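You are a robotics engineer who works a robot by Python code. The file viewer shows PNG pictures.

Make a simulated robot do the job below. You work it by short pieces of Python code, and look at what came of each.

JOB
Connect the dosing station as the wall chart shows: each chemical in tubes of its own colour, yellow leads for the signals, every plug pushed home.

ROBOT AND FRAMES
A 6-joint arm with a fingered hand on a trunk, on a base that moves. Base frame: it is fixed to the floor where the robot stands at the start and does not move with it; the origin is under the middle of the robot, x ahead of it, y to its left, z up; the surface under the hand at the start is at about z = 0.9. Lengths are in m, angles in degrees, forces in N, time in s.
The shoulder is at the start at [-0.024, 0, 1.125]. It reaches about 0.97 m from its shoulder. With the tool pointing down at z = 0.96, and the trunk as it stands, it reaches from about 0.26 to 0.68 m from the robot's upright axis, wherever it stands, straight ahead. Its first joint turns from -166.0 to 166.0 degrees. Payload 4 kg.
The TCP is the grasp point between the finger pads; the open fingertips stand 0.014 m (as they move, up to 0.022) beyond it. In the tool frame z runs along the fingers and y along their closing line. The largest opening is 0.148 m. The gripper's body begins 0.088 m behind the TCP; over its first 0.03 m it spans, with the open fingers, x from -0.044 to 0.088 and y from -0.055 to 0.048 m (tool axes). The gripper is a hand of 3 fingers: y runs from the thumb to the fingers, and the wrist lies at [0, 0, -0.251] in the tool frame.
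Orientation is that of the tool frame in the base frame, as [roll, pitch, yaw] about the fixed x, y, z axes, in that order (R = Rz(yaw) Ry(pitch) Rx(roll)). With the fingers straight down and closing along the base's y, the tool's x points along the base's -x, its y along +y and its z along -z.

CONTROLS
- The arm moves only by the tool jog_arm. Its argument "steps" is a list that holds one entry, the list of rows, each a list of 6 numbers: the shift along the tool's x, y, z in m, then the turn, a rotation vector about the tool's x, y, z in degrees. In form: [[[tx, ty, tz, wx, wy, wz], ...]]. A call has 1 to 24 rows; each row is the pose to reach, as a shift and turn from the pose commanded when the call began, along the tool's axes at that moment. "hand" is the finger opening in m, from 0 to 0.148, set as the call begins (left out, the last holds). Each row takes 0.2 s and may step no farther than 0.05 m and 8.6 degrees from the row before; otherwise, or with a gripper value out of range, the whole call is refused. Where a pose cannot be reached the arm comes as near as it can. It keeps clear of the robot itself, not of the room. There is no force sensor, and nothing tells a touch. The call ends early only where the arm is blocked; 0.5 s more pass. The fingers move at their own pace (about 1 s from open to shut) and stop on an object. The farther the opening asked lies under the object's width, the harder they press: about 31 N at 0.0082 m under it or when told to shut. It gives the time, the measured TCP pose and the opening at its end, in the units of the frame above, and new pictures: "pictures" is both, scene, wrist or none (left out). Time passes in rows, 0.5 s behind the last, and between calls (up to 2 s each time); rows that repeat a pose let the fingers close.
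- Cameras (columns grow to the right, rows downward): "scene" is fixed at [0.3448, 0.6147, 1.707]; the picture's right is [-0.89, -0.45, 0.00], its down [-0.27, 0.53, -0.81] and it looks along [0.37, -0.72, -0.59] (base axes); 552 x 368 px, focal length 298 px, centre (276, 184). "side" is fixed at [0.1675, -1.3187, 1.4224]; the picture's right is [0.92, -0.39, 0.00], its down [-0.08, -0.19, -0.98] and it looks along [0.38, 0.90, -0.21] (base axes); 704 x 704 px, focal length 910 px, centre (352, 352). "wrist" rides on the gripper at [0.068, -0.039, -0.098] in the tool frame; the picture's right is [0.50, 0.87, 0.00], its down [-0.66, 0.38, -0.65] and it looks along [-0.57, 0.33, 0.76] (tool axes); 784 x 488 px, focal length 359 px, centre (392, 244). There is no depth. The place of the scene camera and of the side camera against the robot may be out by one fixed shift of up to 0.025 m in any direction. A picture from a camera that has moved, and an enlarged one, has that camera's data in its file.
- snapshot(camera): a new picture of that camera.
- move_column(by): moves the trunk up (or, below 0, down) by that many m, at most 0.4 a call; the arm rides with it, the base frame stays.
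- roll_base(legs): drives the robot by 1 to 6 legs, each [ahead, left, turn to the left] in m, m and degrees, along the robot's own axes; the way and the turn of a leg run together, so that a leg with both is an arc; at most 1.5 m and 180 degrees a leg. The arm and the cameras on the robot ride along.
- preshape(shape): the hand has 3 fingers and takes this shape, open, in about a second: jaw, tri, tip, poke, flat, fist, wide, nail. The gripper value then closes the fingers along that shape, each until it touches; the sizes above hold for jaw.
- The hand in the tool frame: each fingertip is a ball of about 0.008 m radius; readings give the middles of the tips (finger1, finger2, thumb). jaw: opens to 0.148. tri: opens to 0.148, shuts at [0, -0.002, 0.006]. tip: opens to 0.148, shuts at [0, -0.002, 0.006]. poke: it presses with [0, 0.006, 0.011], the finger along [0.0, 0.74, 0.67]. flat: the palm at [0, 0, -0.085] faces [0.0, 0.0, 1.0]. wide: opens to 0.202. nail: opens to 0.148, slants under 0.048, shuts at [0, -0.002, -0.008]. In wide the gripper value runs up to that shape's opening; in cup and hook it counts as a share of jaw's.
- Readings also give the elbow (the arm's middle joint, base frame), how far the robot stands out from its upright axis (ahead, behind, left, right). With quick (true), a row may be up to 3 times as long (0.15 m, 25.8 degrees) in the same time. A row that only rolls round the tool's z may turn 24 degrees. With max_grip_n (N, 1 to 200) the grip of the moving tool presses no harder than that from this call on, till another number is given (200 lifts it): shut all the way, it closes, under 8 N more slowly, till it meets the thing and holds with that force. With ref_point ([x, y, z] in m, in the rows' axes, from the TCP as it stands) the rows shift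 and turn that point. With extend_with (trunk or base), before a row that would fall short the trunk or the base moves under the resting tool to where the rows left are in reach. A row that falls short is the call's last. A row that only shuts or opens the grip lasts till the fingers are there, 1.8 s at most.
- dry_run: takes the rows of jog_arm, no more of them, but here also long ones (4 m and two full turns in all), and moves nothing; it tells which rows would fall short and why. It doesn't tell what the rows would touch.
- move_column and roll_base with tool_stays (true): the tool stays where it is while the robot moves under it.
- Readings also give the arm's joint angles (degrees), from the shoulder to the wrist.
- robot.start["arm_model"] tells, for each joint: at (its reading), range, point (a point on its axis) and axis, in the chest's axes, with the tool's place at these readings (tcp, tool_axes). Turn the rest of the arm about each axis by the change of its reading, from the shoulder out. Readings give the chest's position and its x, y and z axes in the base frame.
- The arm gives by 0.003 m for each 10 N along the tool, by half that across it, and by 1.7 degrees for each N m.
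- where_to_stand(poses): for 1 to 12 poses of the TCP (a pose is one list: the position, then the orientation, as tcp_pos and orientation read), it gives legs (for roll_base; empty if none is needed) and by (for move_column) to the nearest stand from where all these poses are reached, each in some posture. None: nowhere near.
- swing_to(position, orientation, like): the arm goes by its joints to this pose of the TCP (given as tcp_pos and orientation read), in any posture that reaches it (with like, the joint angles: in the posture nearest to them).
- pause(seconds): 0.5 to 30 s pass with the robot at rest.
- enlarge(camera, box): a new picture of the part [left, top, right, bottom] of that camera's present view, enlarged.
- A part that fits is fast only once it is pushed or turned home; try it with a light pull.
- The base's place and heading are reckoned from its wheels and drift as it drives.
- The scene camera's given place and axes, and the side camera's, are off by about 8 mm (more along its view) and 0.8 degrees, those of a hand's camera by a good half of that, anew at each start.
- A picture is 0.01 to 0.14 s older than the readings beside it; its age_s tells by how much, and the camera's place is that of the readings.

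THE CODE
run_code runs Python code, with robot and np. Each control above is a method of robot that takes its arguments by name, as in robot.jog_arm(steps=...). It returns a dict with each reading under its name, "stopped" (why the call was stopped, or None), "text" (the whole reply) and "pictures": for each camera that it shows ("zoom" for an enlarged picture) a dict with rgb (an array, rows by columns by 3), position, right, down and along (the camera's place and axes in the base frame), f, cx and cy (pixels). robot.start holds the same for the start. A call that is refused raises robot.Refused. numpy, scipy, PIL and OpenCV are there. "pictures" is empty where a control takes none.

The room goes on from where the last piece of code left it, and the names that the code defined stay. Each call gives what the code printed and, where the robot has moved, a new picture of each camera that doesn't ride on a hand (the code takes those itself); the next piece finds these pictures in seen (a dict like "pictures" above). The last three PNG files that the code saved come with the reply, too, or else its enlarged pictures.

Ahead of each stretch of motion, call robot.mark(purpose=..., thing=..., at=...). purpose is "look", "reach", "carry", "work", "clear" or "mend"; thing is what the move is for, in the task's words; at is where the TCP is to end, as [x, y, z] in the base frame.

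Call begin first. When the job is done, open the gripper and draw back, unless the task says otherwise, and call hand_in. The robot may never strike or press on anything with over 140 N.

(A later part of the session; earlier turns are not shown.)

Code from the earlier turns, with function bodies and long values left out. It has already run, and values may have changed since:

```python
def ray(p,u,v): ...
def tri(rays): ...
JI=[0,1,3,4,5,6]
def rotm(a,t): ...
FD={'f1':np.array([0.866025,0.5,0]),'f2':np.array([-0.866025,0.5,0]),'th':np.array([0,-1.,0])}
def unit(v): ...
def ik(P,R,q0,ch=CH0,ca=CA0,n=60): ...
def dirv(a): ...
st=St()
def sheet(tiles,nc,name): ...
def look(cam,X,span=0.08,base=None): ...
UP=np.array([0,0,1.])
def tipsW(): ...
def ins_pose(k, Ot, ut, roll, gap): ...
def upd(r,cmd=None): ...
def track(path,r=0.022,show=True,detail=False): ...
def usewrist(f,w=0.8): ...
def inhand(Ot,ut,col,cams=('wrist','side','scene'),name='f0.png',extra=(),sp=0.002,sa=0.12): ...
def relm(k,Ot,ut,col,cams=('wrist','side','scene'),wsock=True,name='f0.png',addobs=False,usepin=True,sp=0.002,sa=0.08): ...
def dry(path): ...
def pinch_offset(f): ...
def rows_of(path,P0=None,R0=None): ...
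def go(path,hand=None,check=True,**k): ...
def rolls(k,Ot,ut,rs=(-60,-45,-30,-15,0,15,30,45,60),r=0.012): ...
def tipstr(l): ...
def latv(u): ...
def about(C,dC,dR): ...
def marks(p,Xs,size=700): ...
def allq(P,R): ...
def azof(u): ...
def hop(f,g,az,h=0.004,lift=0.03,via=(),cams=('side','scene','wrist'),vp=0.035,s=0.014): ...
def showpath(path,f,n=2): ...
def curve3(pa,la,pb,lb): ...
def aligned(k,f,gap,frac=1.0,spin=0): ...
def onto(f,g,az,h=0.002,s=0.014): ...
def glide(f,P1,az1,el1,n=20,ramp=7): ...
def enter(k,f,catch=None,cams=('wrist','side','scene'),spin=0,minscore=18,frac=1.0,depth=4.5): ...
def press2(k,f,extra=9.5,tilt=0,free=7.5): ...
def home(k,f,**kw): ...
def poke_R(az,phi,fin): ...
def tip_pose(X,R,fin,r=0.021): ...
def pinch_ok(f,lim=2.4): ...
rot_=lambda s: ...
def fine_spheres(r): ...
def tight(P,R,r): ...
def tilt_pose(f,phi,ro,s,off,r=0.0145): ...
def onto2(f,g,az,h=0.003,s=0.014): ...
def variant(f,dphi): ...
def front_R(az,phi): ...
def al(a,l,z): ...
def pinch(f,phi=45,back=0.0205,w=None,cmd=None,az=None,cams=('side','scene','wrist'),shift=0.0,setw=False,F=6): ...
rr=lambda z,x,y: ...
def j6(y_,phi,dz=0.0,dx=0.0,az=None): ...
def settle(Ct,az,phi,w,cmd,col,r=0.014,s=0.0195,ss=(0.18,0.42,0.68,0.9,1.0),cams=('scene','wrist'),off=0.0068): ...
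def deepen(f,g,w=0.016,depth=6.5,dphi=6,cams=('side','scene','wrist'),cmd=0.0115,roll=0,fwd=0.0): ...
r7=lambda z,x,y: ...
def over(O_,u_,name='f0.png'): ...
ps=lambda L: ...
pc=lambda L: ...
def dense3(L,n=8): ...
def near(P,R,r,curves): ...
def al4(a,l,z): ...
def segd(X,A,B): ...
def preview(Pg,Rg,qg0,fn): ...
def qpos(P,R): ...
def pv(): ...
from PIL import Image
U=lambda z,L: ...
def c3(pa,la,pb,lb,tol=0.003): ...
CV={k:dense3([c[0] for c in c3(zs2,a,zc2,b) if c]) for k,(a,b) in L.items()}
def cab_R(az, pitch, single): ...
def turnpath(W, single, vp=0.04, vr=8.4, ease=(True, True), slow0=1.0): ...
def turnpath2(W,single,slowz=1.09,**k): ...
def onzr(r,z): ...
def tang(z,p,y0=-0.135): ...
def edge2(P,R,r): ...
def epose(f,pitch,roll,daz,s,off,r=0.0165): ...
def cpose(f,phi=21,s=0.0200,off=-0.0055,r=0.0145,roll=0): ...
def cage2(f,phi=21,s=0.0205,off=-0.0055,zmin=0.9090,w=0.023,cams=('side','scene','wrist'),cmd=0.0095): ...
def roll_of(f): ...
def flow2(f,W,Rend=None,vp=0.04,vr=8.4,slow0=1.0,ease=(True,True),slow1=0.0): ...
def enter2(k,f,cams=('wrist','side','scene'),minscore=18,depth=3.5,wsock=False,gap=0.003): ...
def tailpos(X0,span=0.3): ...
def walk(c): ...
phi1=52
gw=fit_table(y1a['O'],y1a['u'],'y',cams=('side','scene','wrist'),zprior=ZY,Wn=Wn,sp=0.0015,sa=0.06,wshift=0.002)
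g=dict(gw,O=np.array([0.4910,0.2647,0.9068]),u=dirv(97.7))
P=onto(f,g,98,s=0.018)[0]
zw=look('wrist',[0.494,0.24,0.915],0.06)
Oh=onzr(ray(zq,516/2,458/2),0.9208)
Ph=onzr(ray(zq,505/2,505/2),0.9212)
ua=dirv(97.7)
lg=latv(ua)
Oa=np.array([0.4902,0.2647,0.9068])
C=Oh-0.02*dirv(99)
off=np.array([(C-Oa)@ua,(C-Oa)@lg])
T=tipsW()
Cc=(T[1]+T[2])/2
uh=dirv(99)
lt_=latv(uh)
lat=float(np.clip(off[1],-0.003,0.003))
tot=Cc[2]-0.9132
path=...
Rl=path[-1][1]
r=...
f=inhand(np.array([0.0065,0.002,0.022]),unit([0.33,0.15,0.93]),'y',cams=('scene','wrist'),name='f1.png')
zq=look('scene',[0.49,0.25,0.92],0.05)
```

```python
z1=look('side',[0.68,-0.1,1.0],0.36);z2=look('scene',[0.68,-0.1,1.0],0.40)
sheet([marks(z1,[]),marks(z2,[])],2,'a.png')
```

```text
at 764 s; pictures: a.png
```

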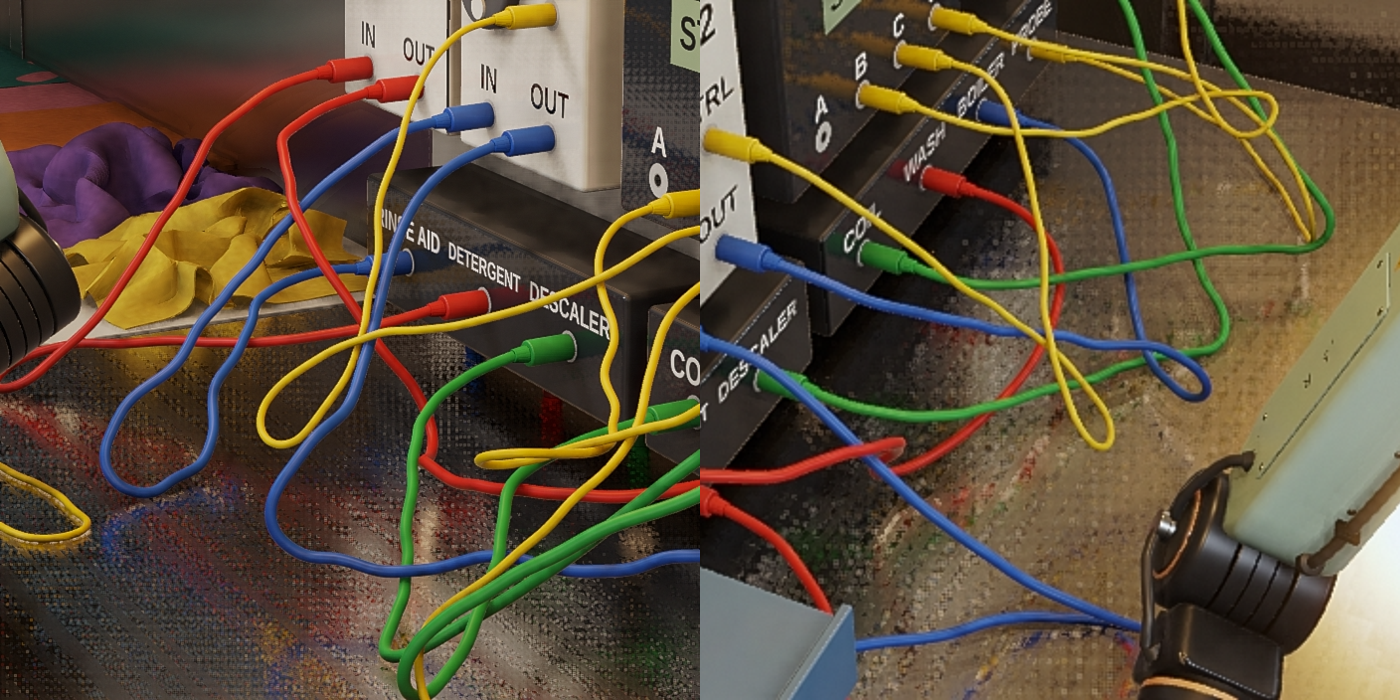

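```python
def one(L_): return [c[0] for c in L_ if c]
ya=c3(z1,[(495,20),(445,45),(410,110),(385,200),(370,300),(350,370),(315,425),(285,445)],z2,[(70,158),(130,192),(210,245),(290,305),(345,345),(390,385),(410,420),(402,447)],0.004);print('Y2a',ya)
yb=c3(z1,[(262,420),(280,385),(330,352),(400,333),(480,320),(560,295),(630,258),(690,232)],z2,[(402,447),(380,432),(360,390),(348,330),(340,250),(325,170),(310,105),(285,70),(250,60)],0.004);print('Y2b',yb)
bl=c3(z1,[(495,147),(440,180),(400,245),(375,320),(350,400),(300,455),(273,510),(295,548),(360,565),(430,570),(500,558)],z2,[(70,262),(160,298),(260,322),(350,338),(440,345),(490,362),(506,385),(495,398),(465,380),(440,335),(428,250)],0.004);print('B2',bl)
y4=c3(z1,[(660,208),(610,240),(600,290),(610,380),(612,430),(560,447),(500,455)],z2,[(210,103),(260,125),(340,133),(420,125),(490,103),(545,93),(573,105),(570,125)],0.005);print('Y4',y4)
```

```text
Y2a [[[0.802, -0.014, 1.15]], [[0.771, -0.016, 1.139]], [[0.742, -0.033, 1.108]], [[0.717, -0.058, 1.067]], [[0.696, -0.087, 1.022]], [[0.677, -0.104, 0.992]], [[0.656, -0.11, 0.967]], [[0.643, -0.099, 0.954]]]
Y2b [[[0.639, -0.078, 0.962]], [[0.651, -0.073, 0.978]], [[0.672, -0.089, 0.997]], [[0.696, -0.124, 1.014]], [[0.722, -0.165, 1.03]], [[0.749, -0.2, 1.048]], [[0.773, -0.225, 1.07]], [[0.801, -0.232, 1.082]]]
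B2 [[[0.803, -0.013, 1.079]], [[0.765, -0.023, 1.066]], [[0.727, -0.055, 1.04]], [[0.696, -0.092, 1.012], [0.664, -0.164, 1.035]], [[0.665, -0.133, 0.986], [0.654, -0.16, 0.995]], [[0.628, -0.158, 0.97], [0.632, -0.148, 0.966]], [[0.61, -0.168, 0.948], [0.614, -0.158, 0.944]], [[0.615, -0.184, 0.933], [0.619, -0.174, 0.929]], [[0.641, -0.204, 0.927], [0.646, -0.191, 0.922]], [[0.675, -0.209, 0.921], [0.672, -0.216, 0.924]], [[0.717, -0.199, 0.917], [0.693, -0.249, 0.939]]]
Y4 [[[0.814, -0.18, 1.081]], [[0.782, -0.188, 1.07]], [[0.761, -0.218, 1.054]], [[0.736, -0.276, 1.029]], [[0.715, -0.316, 1.02]], [[0.671, -0.35, 1.029]], [[0.643, -0.351, 1.03]]]
at 764 s; pictures: none, as the robot has not moved
```

```python
CV['y2']=dense3(one(ya)+one(yb));CV['blue']=dense3(one(bl)[:9]);CV['y4']=dense3(one(y4))
r0=roll_of(f);print(r0)
W=[(0.49,0.238,0.975,96,-2,r0),(0.48,0.165,1.12,88,8,r0),(0.477,0.035,1.30,76,28),(0.483,-0.07,1.45,66,46),(0.492,-0.115,1.526,62,54)]
pathU=flow2(f,W,slow0=1.0,slow1=1.5,vp=0.042,vr=8.4);qs,bad,worst=track(pathU,r=0.014);showpath(pathU,f,3);print(np.round(np.max(qs,0)),np.round(np.min(qs,0)),dry(pathU[:24]));qtop=qs[-1]
k='A';st.target=k;rolls(k,f['Ot'],f['ut'],rs=(-45,-30,-20,-10,0,15),r=0.014)
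for ro in (-20,-5):
    P,R=ins_pose(k,f['Ot'],f['ut'],ro,0.0215);print(allq(P,R),np.round(R@FD['f1'],2),near(*ins_pose(k,f['Ot'],f['ut'],ro,0),0.014,{n:CV[n] for n in ('y2','blue','y4')}))
    W2=[(0.555,-0.10,1.488,52,51),(0.655,-0.095,1.40,40,45),(0.728,-0.105,1.28,26,31),(0.765,-0.122,1.16,10,10,-0.6*ro),tuple(P)+(2.9,0,-ro)]
    def fn_():
        p=flow2(f,W2,Rend=R,slow0=1.5,vp=0.038);q_,b_,w_=track(p,r=0.014);showpath(p,f,3);return p
    preview(*pathU[-1],qtop,fn_)
st.target=None
```

```text
1.27900147577604
 rows 21 q end [  28.   -3.  112.  -55. -105.  130.] min|J6| 64 bad [] clear {'table': (0.0102, 'f2pip', 0)}
0 [0.4928 0.2457 0.9308] [-17.  45. 103. -92. -64.  88.] az 96 el -2 f1 up 0.93
3 [0.4863 0.2186 1.026 ] [-14.  32. 110. -94. -67.  94.] az 94 el 0 f1 up 0.94
6 [0.4794 0.1573 1.1317] [ -6.  19. 119. -90. -76.  97.] az 87 el 9 f1 up 0.98
9 [0.4768 0.0863 1.2316] [  5.   9. 123. -86. -88. 101.] az 81 el 20 f1 up 1.00
12 [0.4774 0.013  1.3298] [ 15.   2. 124. -79. -99. 108.] az 74 el 31 f1 up 0.98
15 [ 0.4814 -0.0572  1.4301] [  24.   -2.  120.  -68. -105.  119.] az 67 el 44 f1 up 0.91
18 [ 0.4901 -0.107   1.512 ] [  28.   -3.  113.  -57. -105.  129.] az 63 el 53 f1 up 0.84
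20 [ 0.492 -0.115  1.526] [  28.   -3.  112.  -55. -105.  130.] az 62 el 54 f1 up 0.83
[ 28.  45.   0. 124. -55. -64. 130.] [ -17.   -3.    0.  103.  -94. -106.   88.] True
now [-16.6  46.4 102.5 -91.3 -63.9  87.6]
-45 [  8  36  93 -40 -40 135] {'panel': (0.0018, 'f1tip'), 'plugB': (0.017, 'f1dip'), 'tubeB': (0.0064, 'f2prox')}
-30 [  6  35  94 -35 -33 117] {'panel': (0.0018, 'f1tip'), 'tubeB': (0.0025, 'f2prox')}
-20 [  4  34  94 -29 -30 103] {'panel': (0.0018, 'f1tip'), 'plugB': (0.0158, 'f2dip'), 'tubeB': (0.0015, 'f2pip')}
-10 [  3  33  95 -20 -27  86] {'panel': (0.0018, 'f1tip'), 'plugB': (0.0115, 'f2dip'), 'tubeB': (-0.0057, 'f2pip')}
0 [  1  33  95  -9 -26  67] {'panel': (0.0018, 'f1tip'), 'plugB': (0.0079, 'f2dip'), 'tubeB': (-0.0078, 'f2pip')}
15 [ -1  33  95   8 -27  38] {'panel': (0.0018, 'f1tip'), 'plugB': (0.0051, 'f2dip'), 'tubeB': (-0.0001, 'f2pip'), 'tubeP2C': (0.0087, 'cam')}
[[5, 31, 99, 153, 32, -79], [5, 31, 99, -27, -32, 101]] [ 0.36 -0.31  0.88] []
 rows 18 q end [  5.  31.  99. -27. -32. 101.] min|J6| 32 bad [] clear {'tubeB': (-0.0042, 'f2pip', 17), 'panel': (0.0233, 'f1tip', 17), 'plugB': (0.0236, 'f2dip', 17)}
0 [ 0.4979 -0.1134  1.5227] [  28.   -3.  112.  -55. -104.  129.] az 61 el 54 f1 up 0.83
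3 [ 0.5654 -0.0984  1.4808] [ 21.   1. 112. -52. -92. 117.] az 51 el 50 f1 up 0.86
6 [ 0.6492 -0.0948  1.4065] [ 16.  10. 109. -48. -82. 104.] az 41 el 46 f1 up 0.90
9 [ 0.7127 -0.101   1.3146] [ 12.  17. 108. -42. -70.  93.] az 30 el 36 f1 up 0.96
12 [ 0.7496 -0.1148  1.211 ] [  8.  20. 109. -35. -52.  90.] az 17 el 19 f1 up 0.99
15 [ 0.7851 -0.1273  1.1114] [  5.  28. 103. -28. -35.  98.] az 5 el 3 f1 up 0.92
17 [ 0.7997 -0.13    1.0812] [  5.  31.  99. -27. -32. 101.] az 3 el -0 f1 up 0.88
[[2, 30, 100, -14, -29, 76]] [ 0.34 -0.07  0.94] [('f2pip', 'y4', 0.001, [8, -13, 2])]
 rows 18 q end [  2.  30. 100. -14. -29.  76.] min|J6| 29 bad [] clear {'tubeB': (-0.0018, 'f2pip', 17), 'panel': (0.0233, 'f1tip', 17), 'plugB': (0.0188, 'f2dip', 17)}
0 [ 0.4979 -0.1134  1.5227] [  28.   -3.  112.  -55. -104.  129.] az 61 el 54 f1 up 0.83
3 [ 0.5649 -0.0985  1.4811] [ 21.   1. 112. -52. -92. 117.] az 51 el 51 f1 up 0.86
6 [ 0.6484 -0.0948  1.4074] [ 16.  10. 109. -48. -82. 104.] az 41 el 46 f1 up 0.90
9 [ 0.7119 -0.1008  1.3162] [ 12.  17. 108. -42. -71.  93.] az 30 el 36 f1 up 0.96
12 [ 0.7492 -0.1147  1.2124] [  8.  20. 109. -32. -51.  84.] az 17 el 19 f1 up 1.00
15 [ 0.7851 -0.1271  1.1116] [  3.  27. 103. -18. -32.  78.] az 5 el 3 f1 up 0.96
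17 [ 0.7997 -0.1297  1.0815] [  2.  30. 100. -14. -29.  76.] az 3 el -0 f1 up 0.94
at 764 s; pictures: scene, side
```

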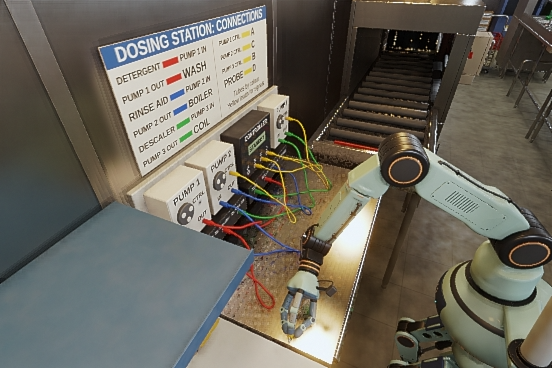

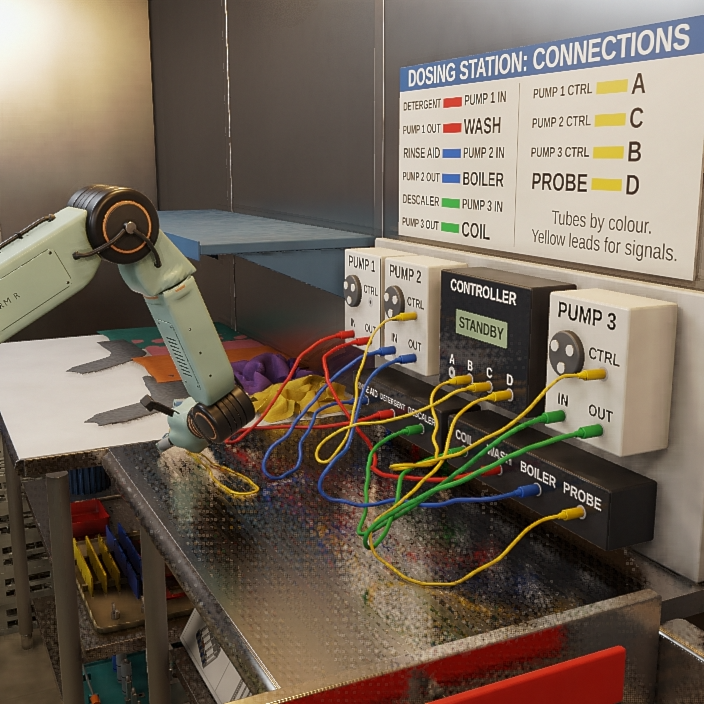

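```python
W=[(0.49,0.238,0.975,96,-2,r0),(0.482,0.14,1.11,84,6,r0),(0.482,-0.04,1.27,66,22),(0.49,-0.175,1.40,52,38),(0.496,-0.17,1.48,52,49),(0.498,-0.128,1.526,54,54)]
pathU=flow2(f,W,slow0=0.8,slow1=1.6,vp=0.047,vr=8.4);qs,bad,worst=track(pathU,r=0.014);showpath(pathU,f,3);print(np.round(np.max(qs,0)),np.round(np.min(qs,0)))
assert not bad and len(pathU)<=24
robot.mark(purpose='carry',thing='yellow lead to controller A (draw its tail along)',at=list(map(float,ins_pose('A',f['Ot'],f['ut'],-20,0)[0])))
go(pathU);print(tipstr(st.r))
sheet([marks(look('side',[0.52,-0.1,0.98],0.4),[[0.48,-0.1,0.9]]),marks(look('scene',[0.52,-0.1,0.96],0.45),[[0.48,-0.1,0.9]])],2,'a.png')
```

```text
rows 21 q end [  29.   -6.  115.  -53. -100.  127.] min|J6| 64 bad [] clear {'table': (0.0125, 'f2pip', 0)}
0 [0.4926 0.2459 0.9331] [-17.  45. 103. -92. -64.  88.] az 96 el -2 f1 up 0.93
3 [0.4859 0.2021 1.0384] [-12.  30. 113. -93. -67.  94.] az 92 el 1 f1 up 0.94
6 [0.481  0.1112 1.1395] [  0.  15. 124. -90. -76.  96.] az 81 el 8 f1 up 0.98
9 [0.4808 0.0103 1.2309] [ 16.   5. 128. -88. -88. 100.] az 71 el 17 f1 up 1.00
12 [ 0.484  -0.0985  1.3128] [ 32.   1. 126. -83. -99. 108.] az 60 el 27 f1 up 0.99
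15 [ 0.4914 -0.1795  1.4177] [  41.    0.  118.  -70. -106.  119.] az 52 el 40 f1 up 0.94
18 [ 0.4976 -0.1413  1.5145] [  32.   -5.  115.  -54. -101.  126.] az 53 el 53 f1 up 0.84
20 [ 0.498 -0.128  1.526] [  29.   -6.  115.  -53. -100.  127.] az 54 el 54 f1 up 0.83
[ 41.  45.   0. 128. -53. -64. 127.] [ -17.   -6.    0.  103.  -94. -106.   88.]
 t 768.9 tcp [ 0.4969 -0.1279  1.5273] err mm [-1.1  0.1  1.3] deg 0.22 w 0.0154 q [  29.7   -6.2  114.5  -52.8 -100.   126.8]
f1 r 12.2 t -1.1 z  3.2 | f2 r 11.6 t -0.0 z  4.8 | th r 13.0 t  0.2 z  4.5
at 769 s; pictures: scene, side, a.png
```

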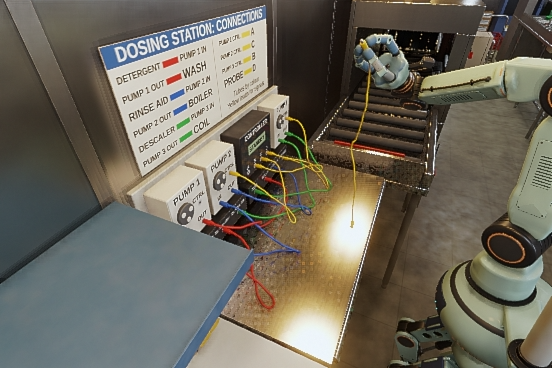

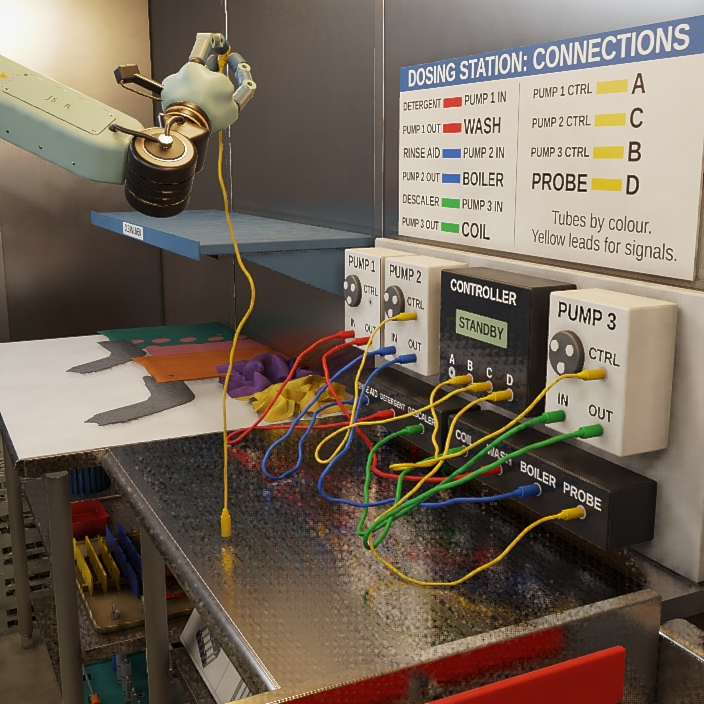

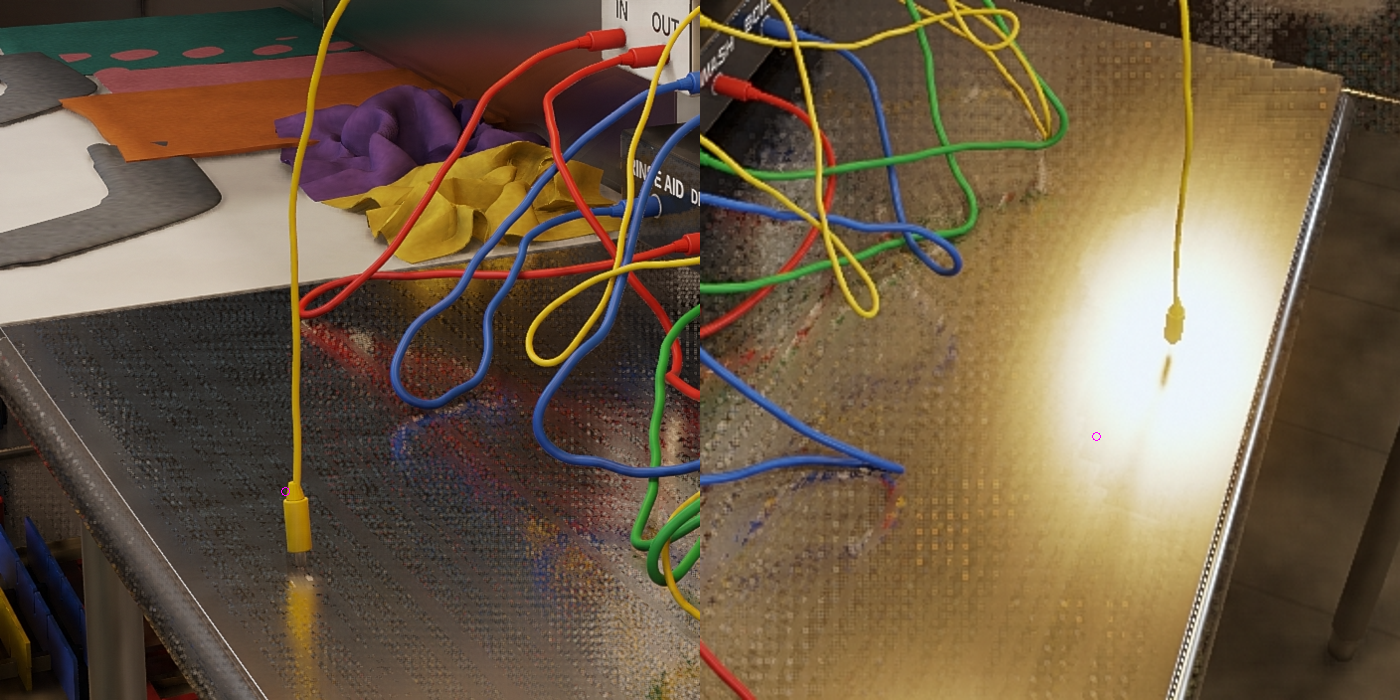

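```python
X0=np.array([0.47,-0.15,0.92])
def tail3(X0):
    a,b=look('side',X0,0.25),look('scene',X0,0.3);return a,b
a,b=tail3(X0);tl=[marks(a,[X0]),marks(b,[X0])]
r=robot.pause(seconds=0.7);a2,b2=tail3(X0);tl+=[marks(a2,[X0]),marks(b2,[X0])];print(r['time'])
sheet([t.resize((500,500)) for t in tl],4,'a.png')
```

```text
770.1
at 770 s; pictures: scene, side, a.png
```

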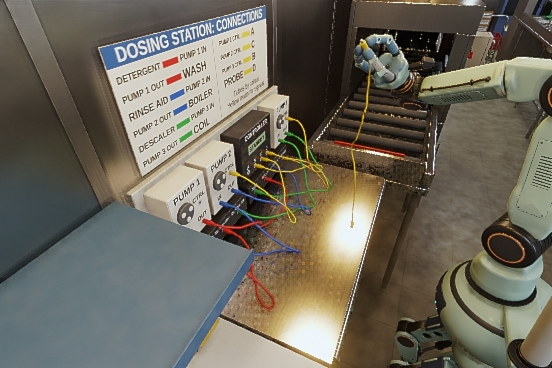

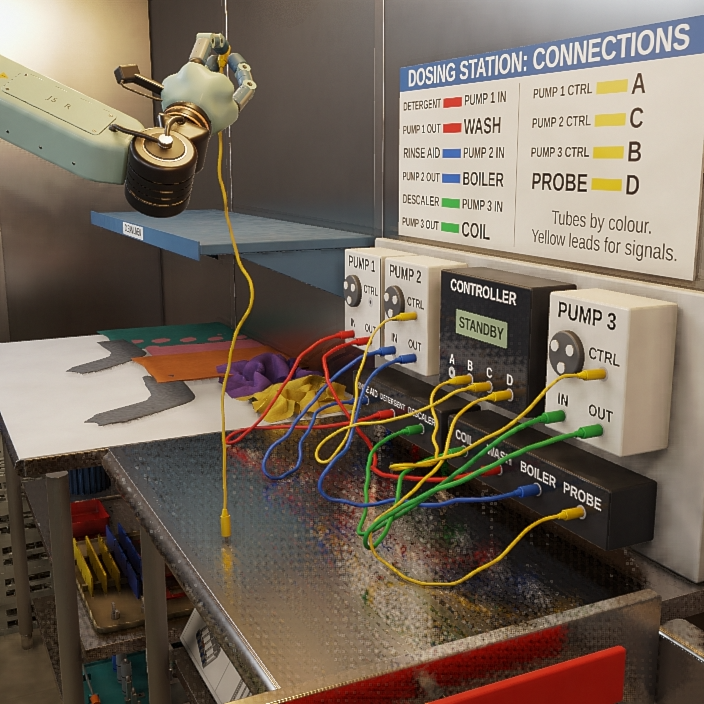

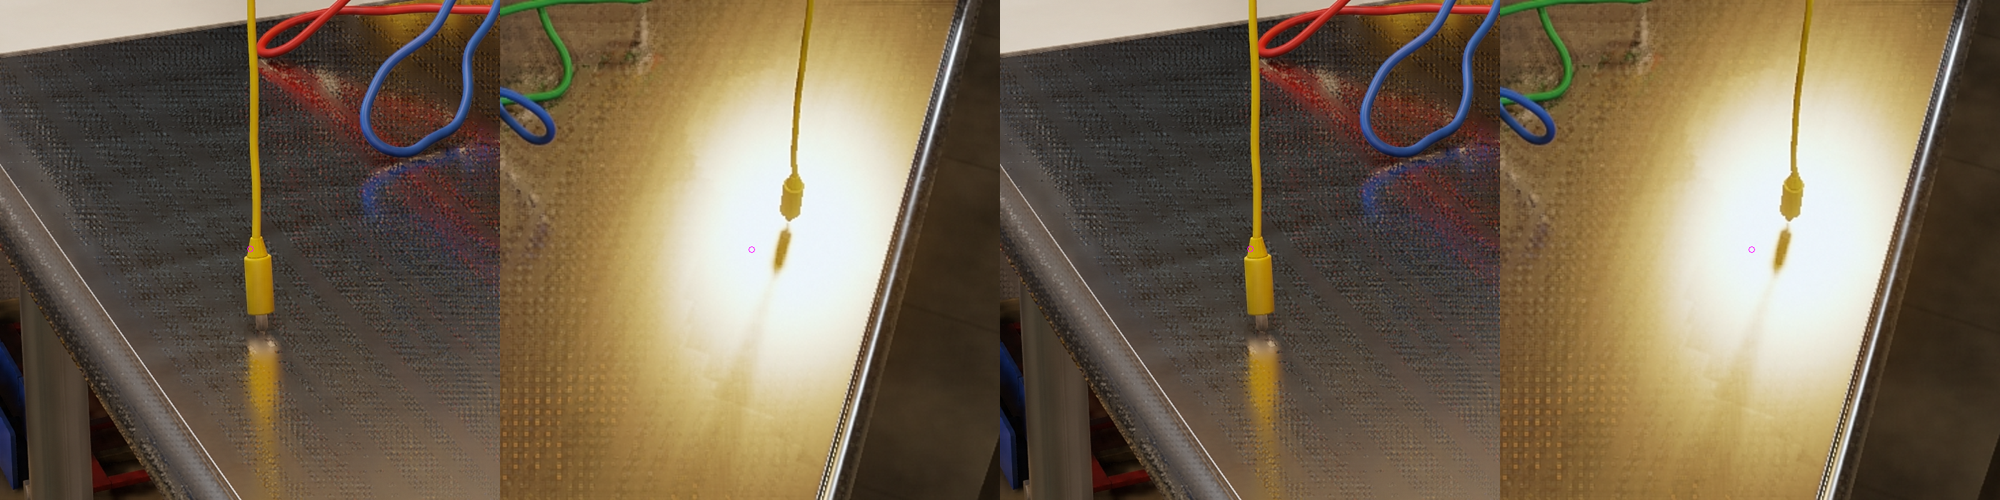

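```python
Xp,e=tri([r7(a2,368,460),r7(b2,405,312)]);print('tail pin',Xp,e)
f=inhand(f['Ot'],f['ut'],'y',cams=('wrist','scene'),name='f1.png');print(pinch_offset(f))
k='A';st.target=k;ro=-20
u0=st.R@f['ut'];az0=azof(u0);el0=np.degrees(np.arcsin(u0[2]));print(az0,el0,roll_of(f))
P1=np.array([0.517,0.0,1.54]);P0=st.P.copy();R0=st.R.copy()
shift=[(P0+(P1-P0)*np.array([s_,s_,min(1,2.5*s_)]),R0) for s_ in np.arange(1,8)/7]
q1,e=ik(P1,R0,st.q.copy(),st.ch,st.ca,60);print(np.round(q1[JI]))
P,R=ins_pose(k,f['Ot'],f['ut'],ro,0.0215)
W2=[(0.525,-0.006,1.515,az0-1,el0),(0.578,-0.036,1.478,46,49),(0.664,-0.07,1.395,38,44),(0.737,-0.099,1.28,25,30),(0.769,-0.123,1.16,10,10,-0.6*ro),tuple(P)+(2.9,0,-ro)]
def fn_():
    p=flow2(f,W2,Rend=R,slow0=1.2,vp=0.04);q_,b_,w_=track(p,r=0.014);showpath(p,f,3);assert not b_;return p
down=preview(P1,R0,q1,fn_);print(len(shift),len(down))
```

```text
tail pin [ 0.4601 -0.2032  0.9004] [np.float64(0.0010694389572073978), np.float64(0.001069438957207146)]
 fit [ 0.5037 -0.115   1.542 ] [0.3641 0.5365 0.7613] az 55.8 el 49.6 [('wrist', 19, 0.1), ('scene', 31, 0.1)] shift mm [ 0.02 -0.01  0.02  0.16]
 in hand [0.0046 0.0002 0.0202] [0.2419 0.1161 0.9633] phi 15.6 tips [[-14.3, -0.4, 12.3], [-17.7, -11.9, -5.1], [-17.7, 9.5, -6.0]] score 44
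(np.float64(-5.532478199905884), np.float64(-17.741791561216644))
55.837104004027886 49.57951114870212 -5.367738937824291
[  7. -10. 116. -46. -82. 115.]
 rows 18 q end [  4.  32. 101. -20. -38.  99.] min|J6| 38 bad [] clear {'tubeB': (0.0001, 'f2pip', 17), 'panel': (0.0231, 'f1tip', 17), 'plugB': (0.024, 'f2dip', 16)}
0 [ 0.5182 -0.0011  1.5337] [  7.  -9. 116. -47. -83. 116.] az 56 el 50 f1 up 0.83
3 [ 0.5722 -0.0331  1.4815] [  9.  -2. 116. -43. -84. 110.] az 47 el 49 f1 up 0.83
6 [ 0.6527 -0.0662  1.4085] [ 10.  10. 110. -41. -83. 102.] az 39 el 45 f1 up 0.87
9 [ 0.7186 -0.0899  1.3183] [ 10.  19. 108. -38. -73.  94.] az 29 el 35 f1 up 0.94
12 [ 0.7556 -0.1135  1.2144] [  8.  22. 108. -31. -57.  90.] az 17 el 19 f1 up 0.98
15 [ 0.7868 -0.1282  1.1122] [  5.  29. 104. -22. -41.  96.] az 5 el 4 f1 up 0.91
17 [ 0.8008 -0.1305  1.081 ] [  4.  32. 101. -20. -38.  99.] az 3 el 0 f1 up 0.88
7 18
at 770 s; pictures: f1.png
```

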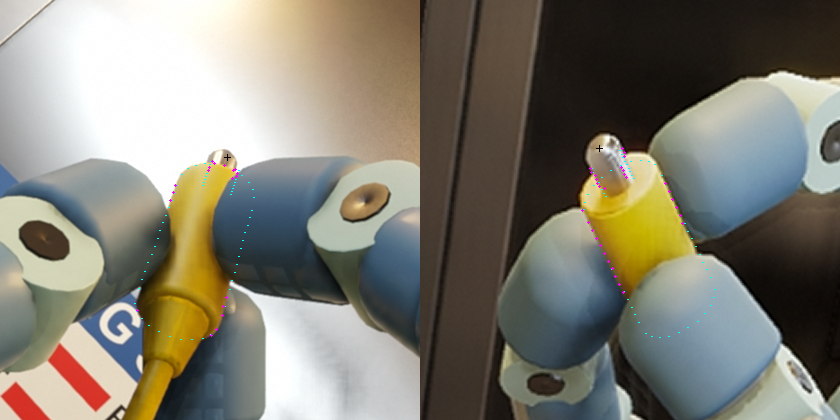

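```python
go(shift+down[:2]);print(tipstr(st.r))
X0=np.array([0.485,-0.055,0.9]);a,b=tail3(X0+[0,0,0.03]);sheet([marks(a,[X0]),marks(b,[X0])],2,'a.png')
```

```text
t 772.4 tcp [ 0.5242 -0.0048  1.5182] err mm [ 1.8 -0.6 -1.6] deg 0.25 w 0.0154 q [  8.   -7.5 116.8 -46.7 -85.7 117.2]
f1 r 11.1 t -0.6 z  3.9 | f2 r 12.5 t  0.9 z  4.9 | th r 13.0 t  0.2 z  4.5
at 773 s; pictures: scene, side, a.png
```

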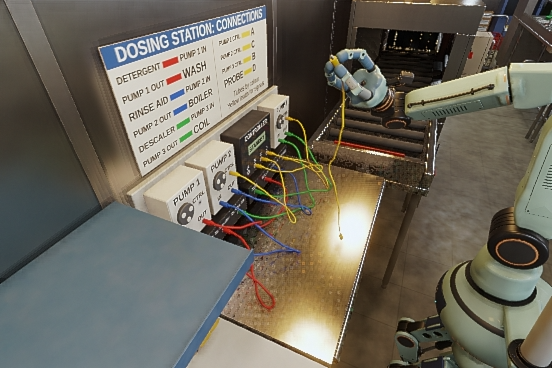

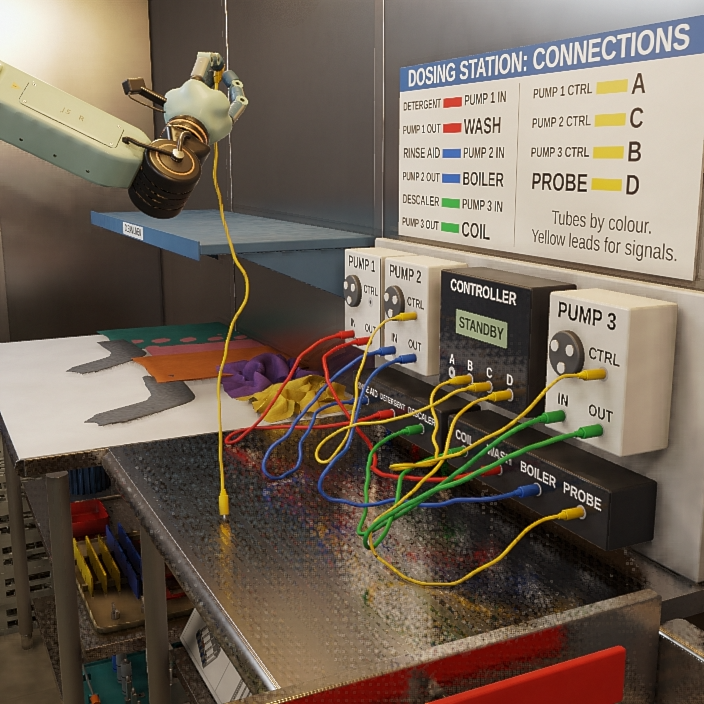

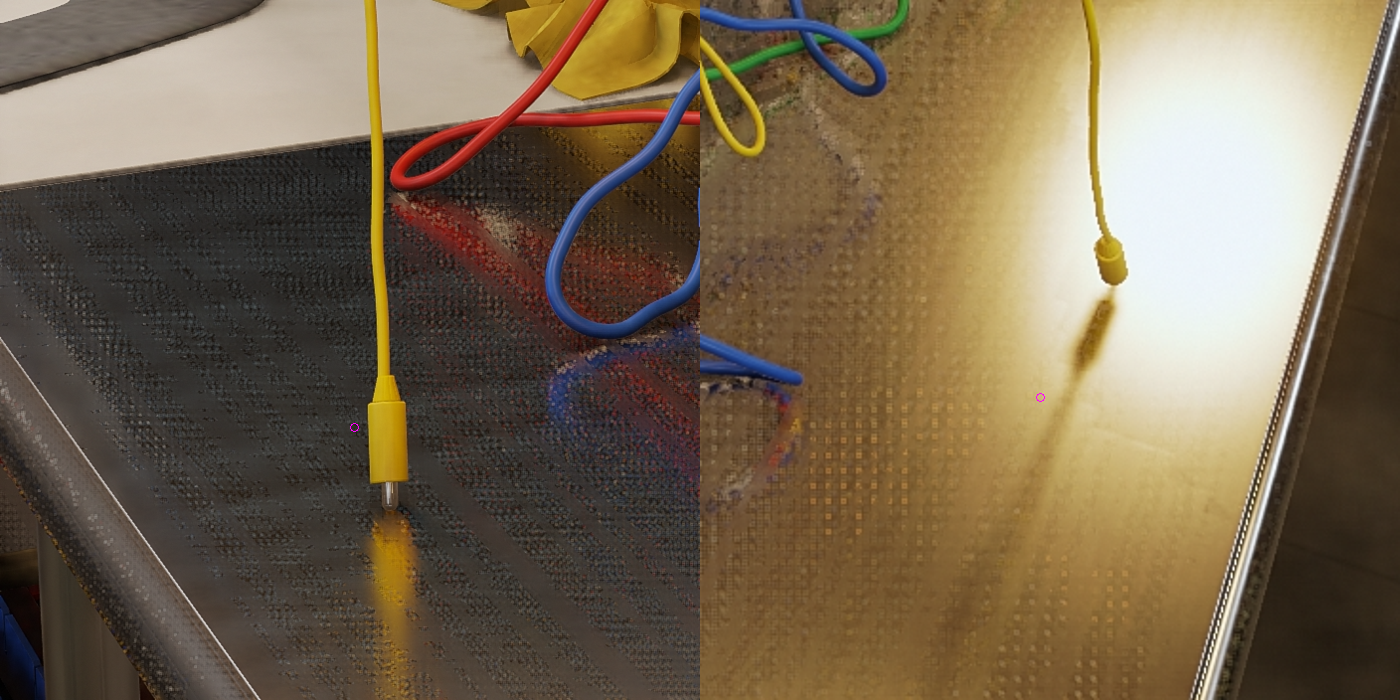

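```python
W2=[(0.578,-0.05,1.478,46,49),(0.664,-0.08,1.395,38,44),(0.737,-0.103,1.28,25,30),(0.769,-0.124,1.16,10,10,-0.6*ro),tuple(P)+(2.9,0,-ro)]
path=flow2(f,W2,Rend=R,slow0=1.0,vp=0.036);qs,bad,worst=track(path,r=0.014);assert not bad and len(path)<=24
robot.mark(purpose='carry',thing='yellow lead plug to controller A',at=list(map(float,ins_pose('A',f['Ot'],f['ut'],ro,0)[0])))
go(path);print(tipstr(st.r))
f=relm(k,f['Ot'],f['ut'],'y',sp=0.003,sa=0.2);print(pinch_offset(f))
sheet([marks(look('side',[0.6,-0.12,0.96],0.36),[]),marks(look('scene',[0.6,-0.12,0.96],0.4),[])],2,'a.png')
```

```text
rows 19 q end [  4.  32. 101. -20. -38.  99.] min|J6| 38 bad [] clear {'plugB': (0.0238, 'f2dip', 17), 'tubeB': (-0.0001, 'f2pip', 17), 'panel': (0.0231, 'f1tip', 18)}
 t 776.9 tcp [ 0.7985 -0.1305  1.0809] err mm [-2.3  0.  -0.2] deg 0.44 w 0.0143 q [  4.   32.1 101.2 -19.8 -37.5  98. ]
f1 r 10.8 t -1.6 z  4.8 | f2 r 11.3 t -0.6 z  4.8 | th r 13.0 t  0.2 z  4.5
 sock A off mm [0.01 0.92]
 fit [ 0.82   -0.1269  1.0791] [ 0.9988  0.0356 -0.0339] az 2.0 el -1.9 [('wrist', 19, 0.06), ('side', 29, 0.05), ('scene', 29, 0.11)] shift mm [-0.08  0.11  0.05 -0.07 -0.18 -0.14]
 front face rel mm [-22.78   0.53  -1.25] pin tip [-13.28   0.39  -1.57] yaw -0.8 pitch -1.9 phi 14.2 tips [[-14.4, -5.1, 10.2], [-18.3, -9.6, -8.7], [-18.9, 10.5, -1.0]] score 72
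(np.float64(-4.558237809675624), np.float64(-18.597531976482102))
at 777 s; pictures: scene, side, f0.png, a.png
```

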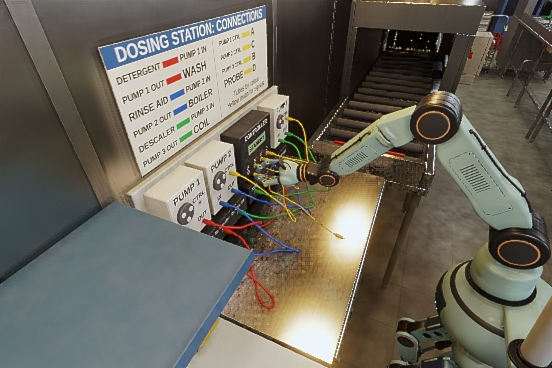

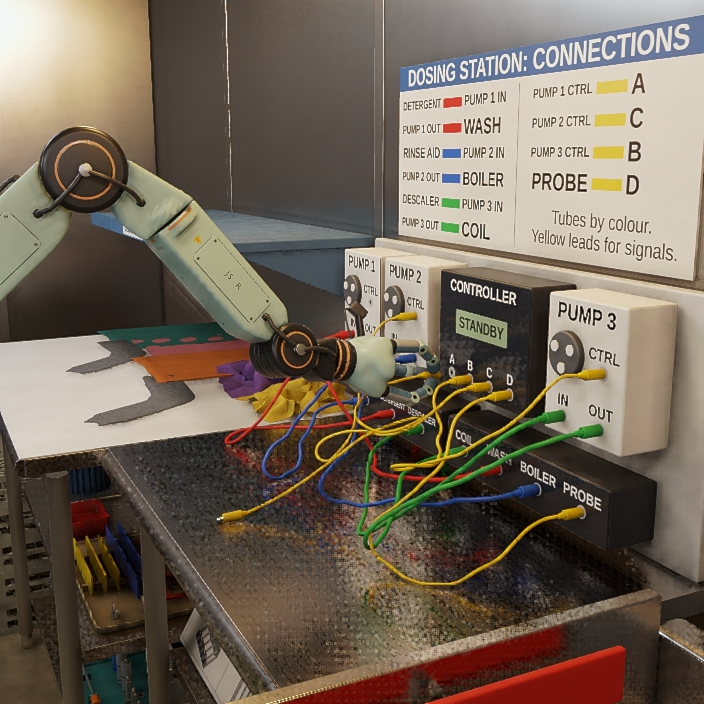

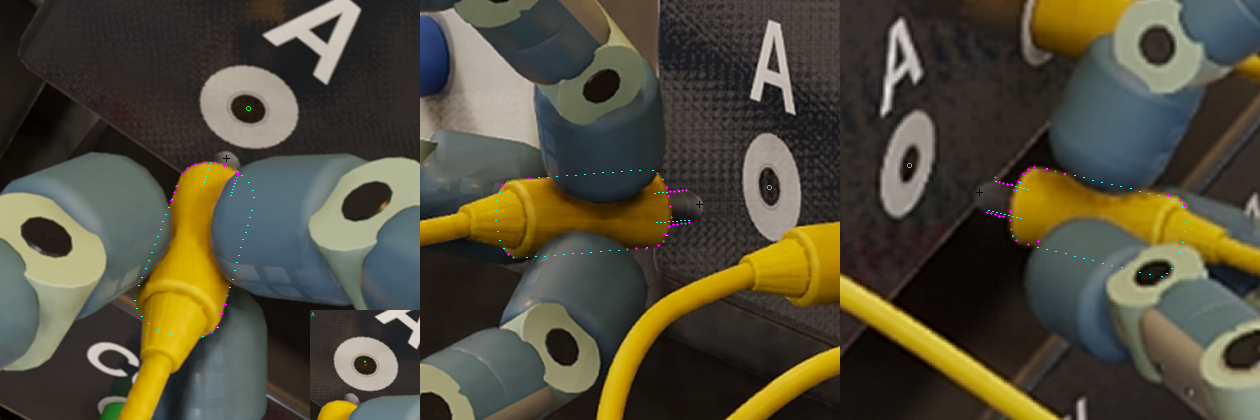

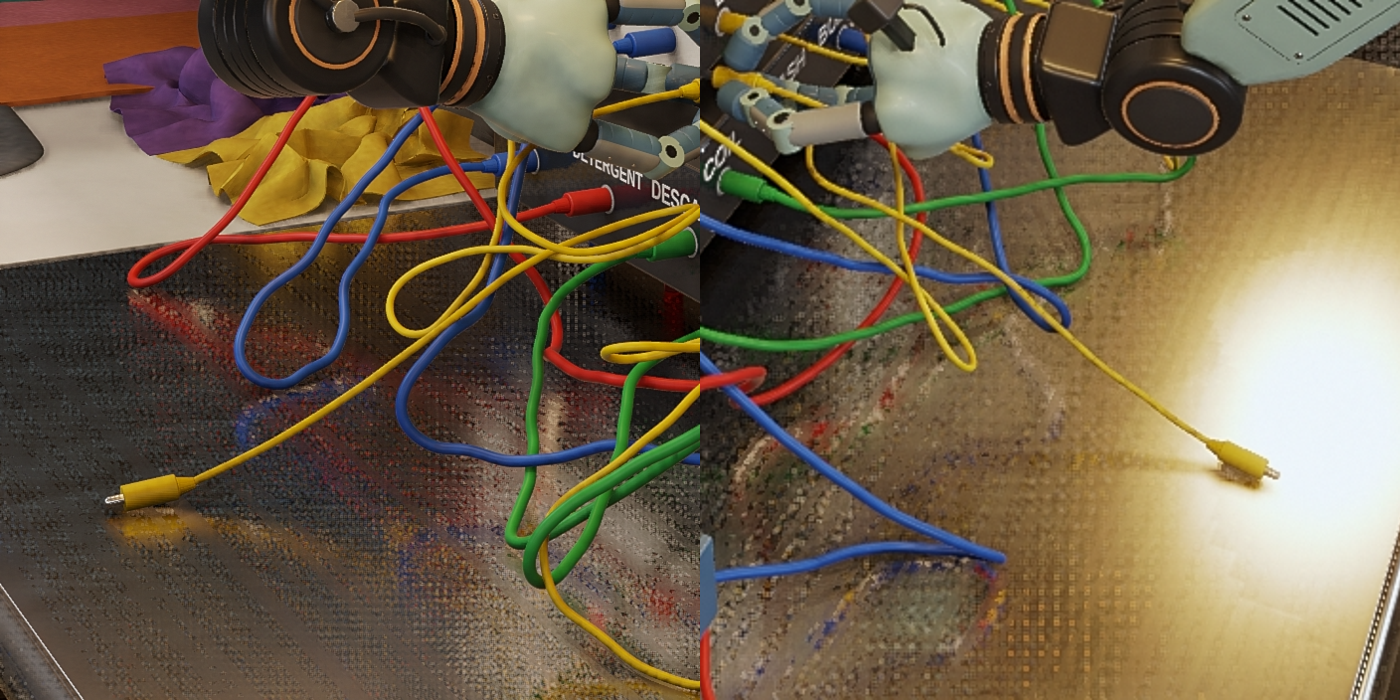

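```python
robot.mark(purpose='work',thing='yellow lead plug into controller A',at=list(map(float,aligned(k,f,0.0)[0])))
f=enter(k,f,depth=3.5);print(f['in'])
```

```text
t 778.1 tcp [ 0.8091 -0.1299  1.0806] err mm [ 0.6  1.  -0.7] deg 0.35 w 0.0159 q [  4.4  34.   99.1 -21.  -39.4  98.9]
 sock A off mm [-0.56  0.36]
 fit [ 0.8305 -0.1268  1.0793] [ 0.9974  0.0726 -0.002 ] az 4.2 el -0.1 [('wrist', 21, 0.05), ('side', 26, 0.05), ('scene', 31, 0.1)] shift mm [ 0.12 -0.04 -0.09  0.07 -0.18  0.09]
 front face rel mm [-12.34   0.08  -1.05] pin tip [-2.84  0.3  -1.07] yaw 1.3 pitch -0.1 phi 13.8 tips [[-14.5, -4.8, 10.8], [-19.2, -8.1, -9.0], [-18.4, 11.8, -0.7]] score 76
f1 r 11.4 t -1.0 z  4.4 | f2 r 11.8 t -0.0 z  4.0 | th r 13.0 t  0.2 z  4.5 (np.float64(-5.181496950365912), np.float64(-18.80694497762014))
 t 779.2 tcp [ 0.813  -0.1298  1.083 ] err mm [-2.4  0.   1.3] deg 0.03 w 0.0164 q [  4.4  34.3  98.  -21.3 -38.6  99.3]
 fit [ 0.8346 -0.127   1.0809] [ 0.9969  0.0605 -0.0495] az 3.5 el -2.8 [('wrist', 16, 0.08), ('side', 28, 0.09), ('scene', 30, 0.05)] shift mm [ 0.79 -0.72 -0.04  0.04 -0.01 -0.02]
 front face rel mm [-8.26 -0.31  0.52] pin tip [ 1.23 -0.21  0.05] yaw 0.6 pitch -2.8 phi 11.6 tips [[-15.1, -4.7, 10.8], [-18.8, -8.1, -9.2], [-18.7, 11.8, -0.8]] score 70
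f1 r 11.4 t -1.0 z  4.4 | f2 r 11.8 t -0.0 z  4.0 | th r 13.0 t  0.2 z  4.5 (np.float64(-5.314707135332553), np.float64(-18.786125530893614))
True
at 779 s; pictures: scene, side, f0.png, f1.png
```

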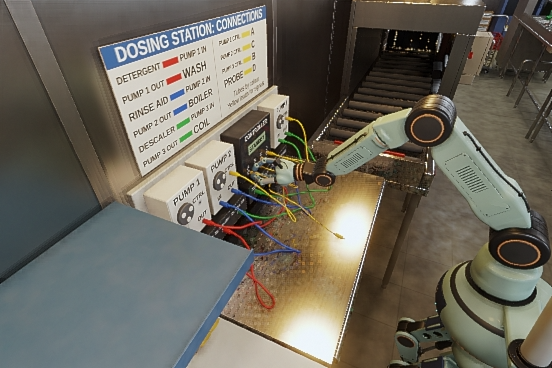

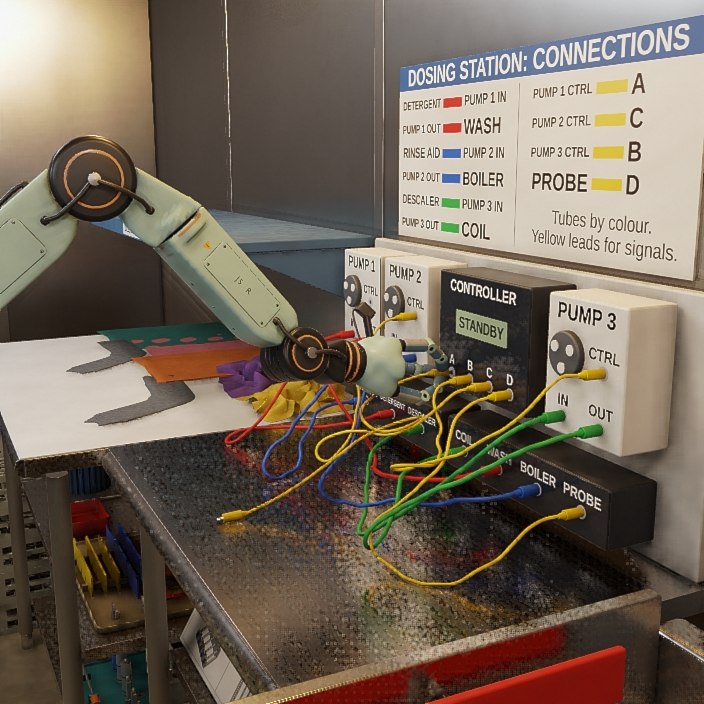

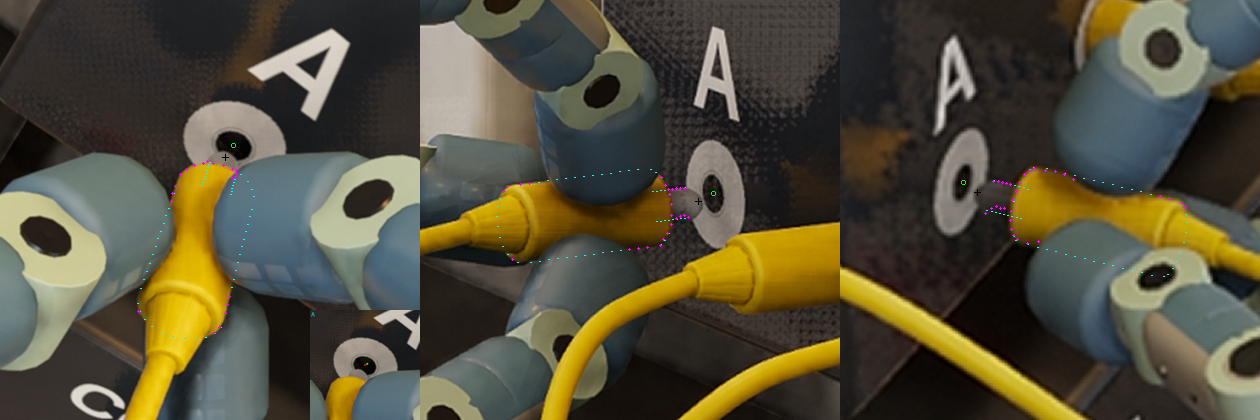

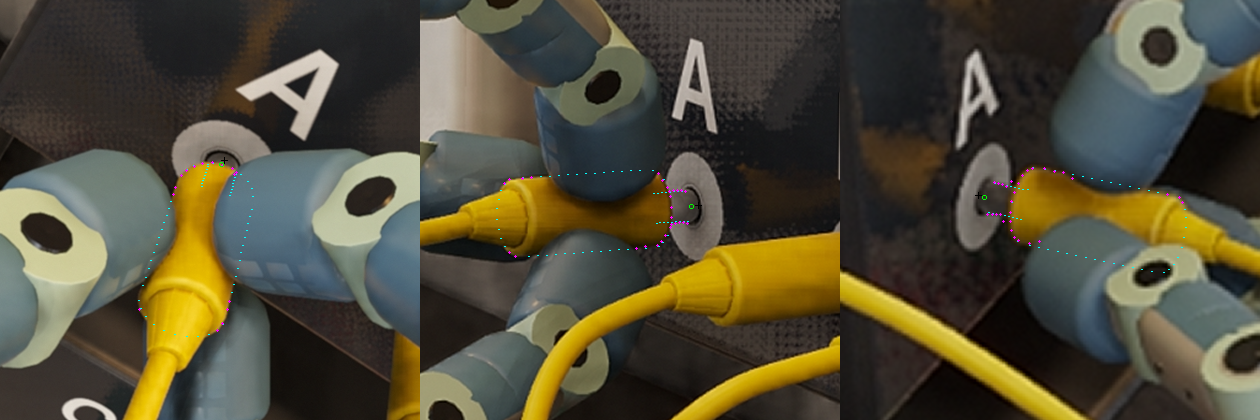

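```python
f=home(k,f,tilt=0.0)
za=look('side',[0.6,-0.12,0.96],0.36);zb=look('scene',[0.6,-0.12,0.96],0.4);sheet([marks(za,[]),marks(zb,[])],2,'a.png')
```

```text
t 781.1 tcp [ 0.8237 -0.1297  1.0837] err mm [-7.1 -1.   1.1] deg 0.12 w 0.0168 q [  4.3  35.7  95.  -22.1 -37.  100.2]
f1 r  9.1 t -1.2 z  2.3 | f2 r 10.7 t  0.4 z  4.2 | th r 12.1 t -0.7 z  4.0
 fit [ 0.8427 -0.1265  1.0808] [ 0.9967  0.0775 -0.023 ] az 4.4 el -1.3 [('wrist', 13, 0.04), ('side', 15, 0.04), ('scene', 17, 0.11)] shift mm [ 0.1  -0.44 -0.03  0.06 -0.06 -0.17]
 front face rel mm [-0.1  -0.24  0.45] pin tip [9.4  0.02 0.23] yaw 1.6 pitch -1.3 phi 12.6 tips [[-15.0, -4.0, 10.6], [-16.5, -7.3, -7.2], [-16.7, 10.5, -0.2]] score 57
 t 782.2 tcp [ 0.8218 -0.1303  1.0828] err mm [ 9.5 -0.  -0.9] deg 0.21 w 0.0147 q [  4.3  35.2  96.2 -21.6 -37.9  99.7]
f1 r 10.8 t -0.7 z  2.1 | f2 r 12.7 t  0.3 z  5.2 | th r 14.6 t  0.4 z  5.6
 fit [ 0.8427 -0.1265  1.0807] [ 0.9974  0.0699 -0.0171] az 4.0 el -1.0 [('wrist', 15, 0.03), ('side', 18, 0.05), ('scene', 21, 0.11)] shift mm [-0.07 -0.63 -0.02  0.06 -0.   -0.16]
 front face rel mm [-0.08 -0.27  0.32] pin tip [ 9.42 -0.09  0.16] yaw 1.1 pitch -1.0 phi 12.9 tips [[-16.7, -5.8, 11.1], [-17.7, -9.1, -9.6], [-17.2, 12.7, -0.4]] score 66
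DONE A 19
at 782 s; pictures: scene, side, f0.png, a.png
```

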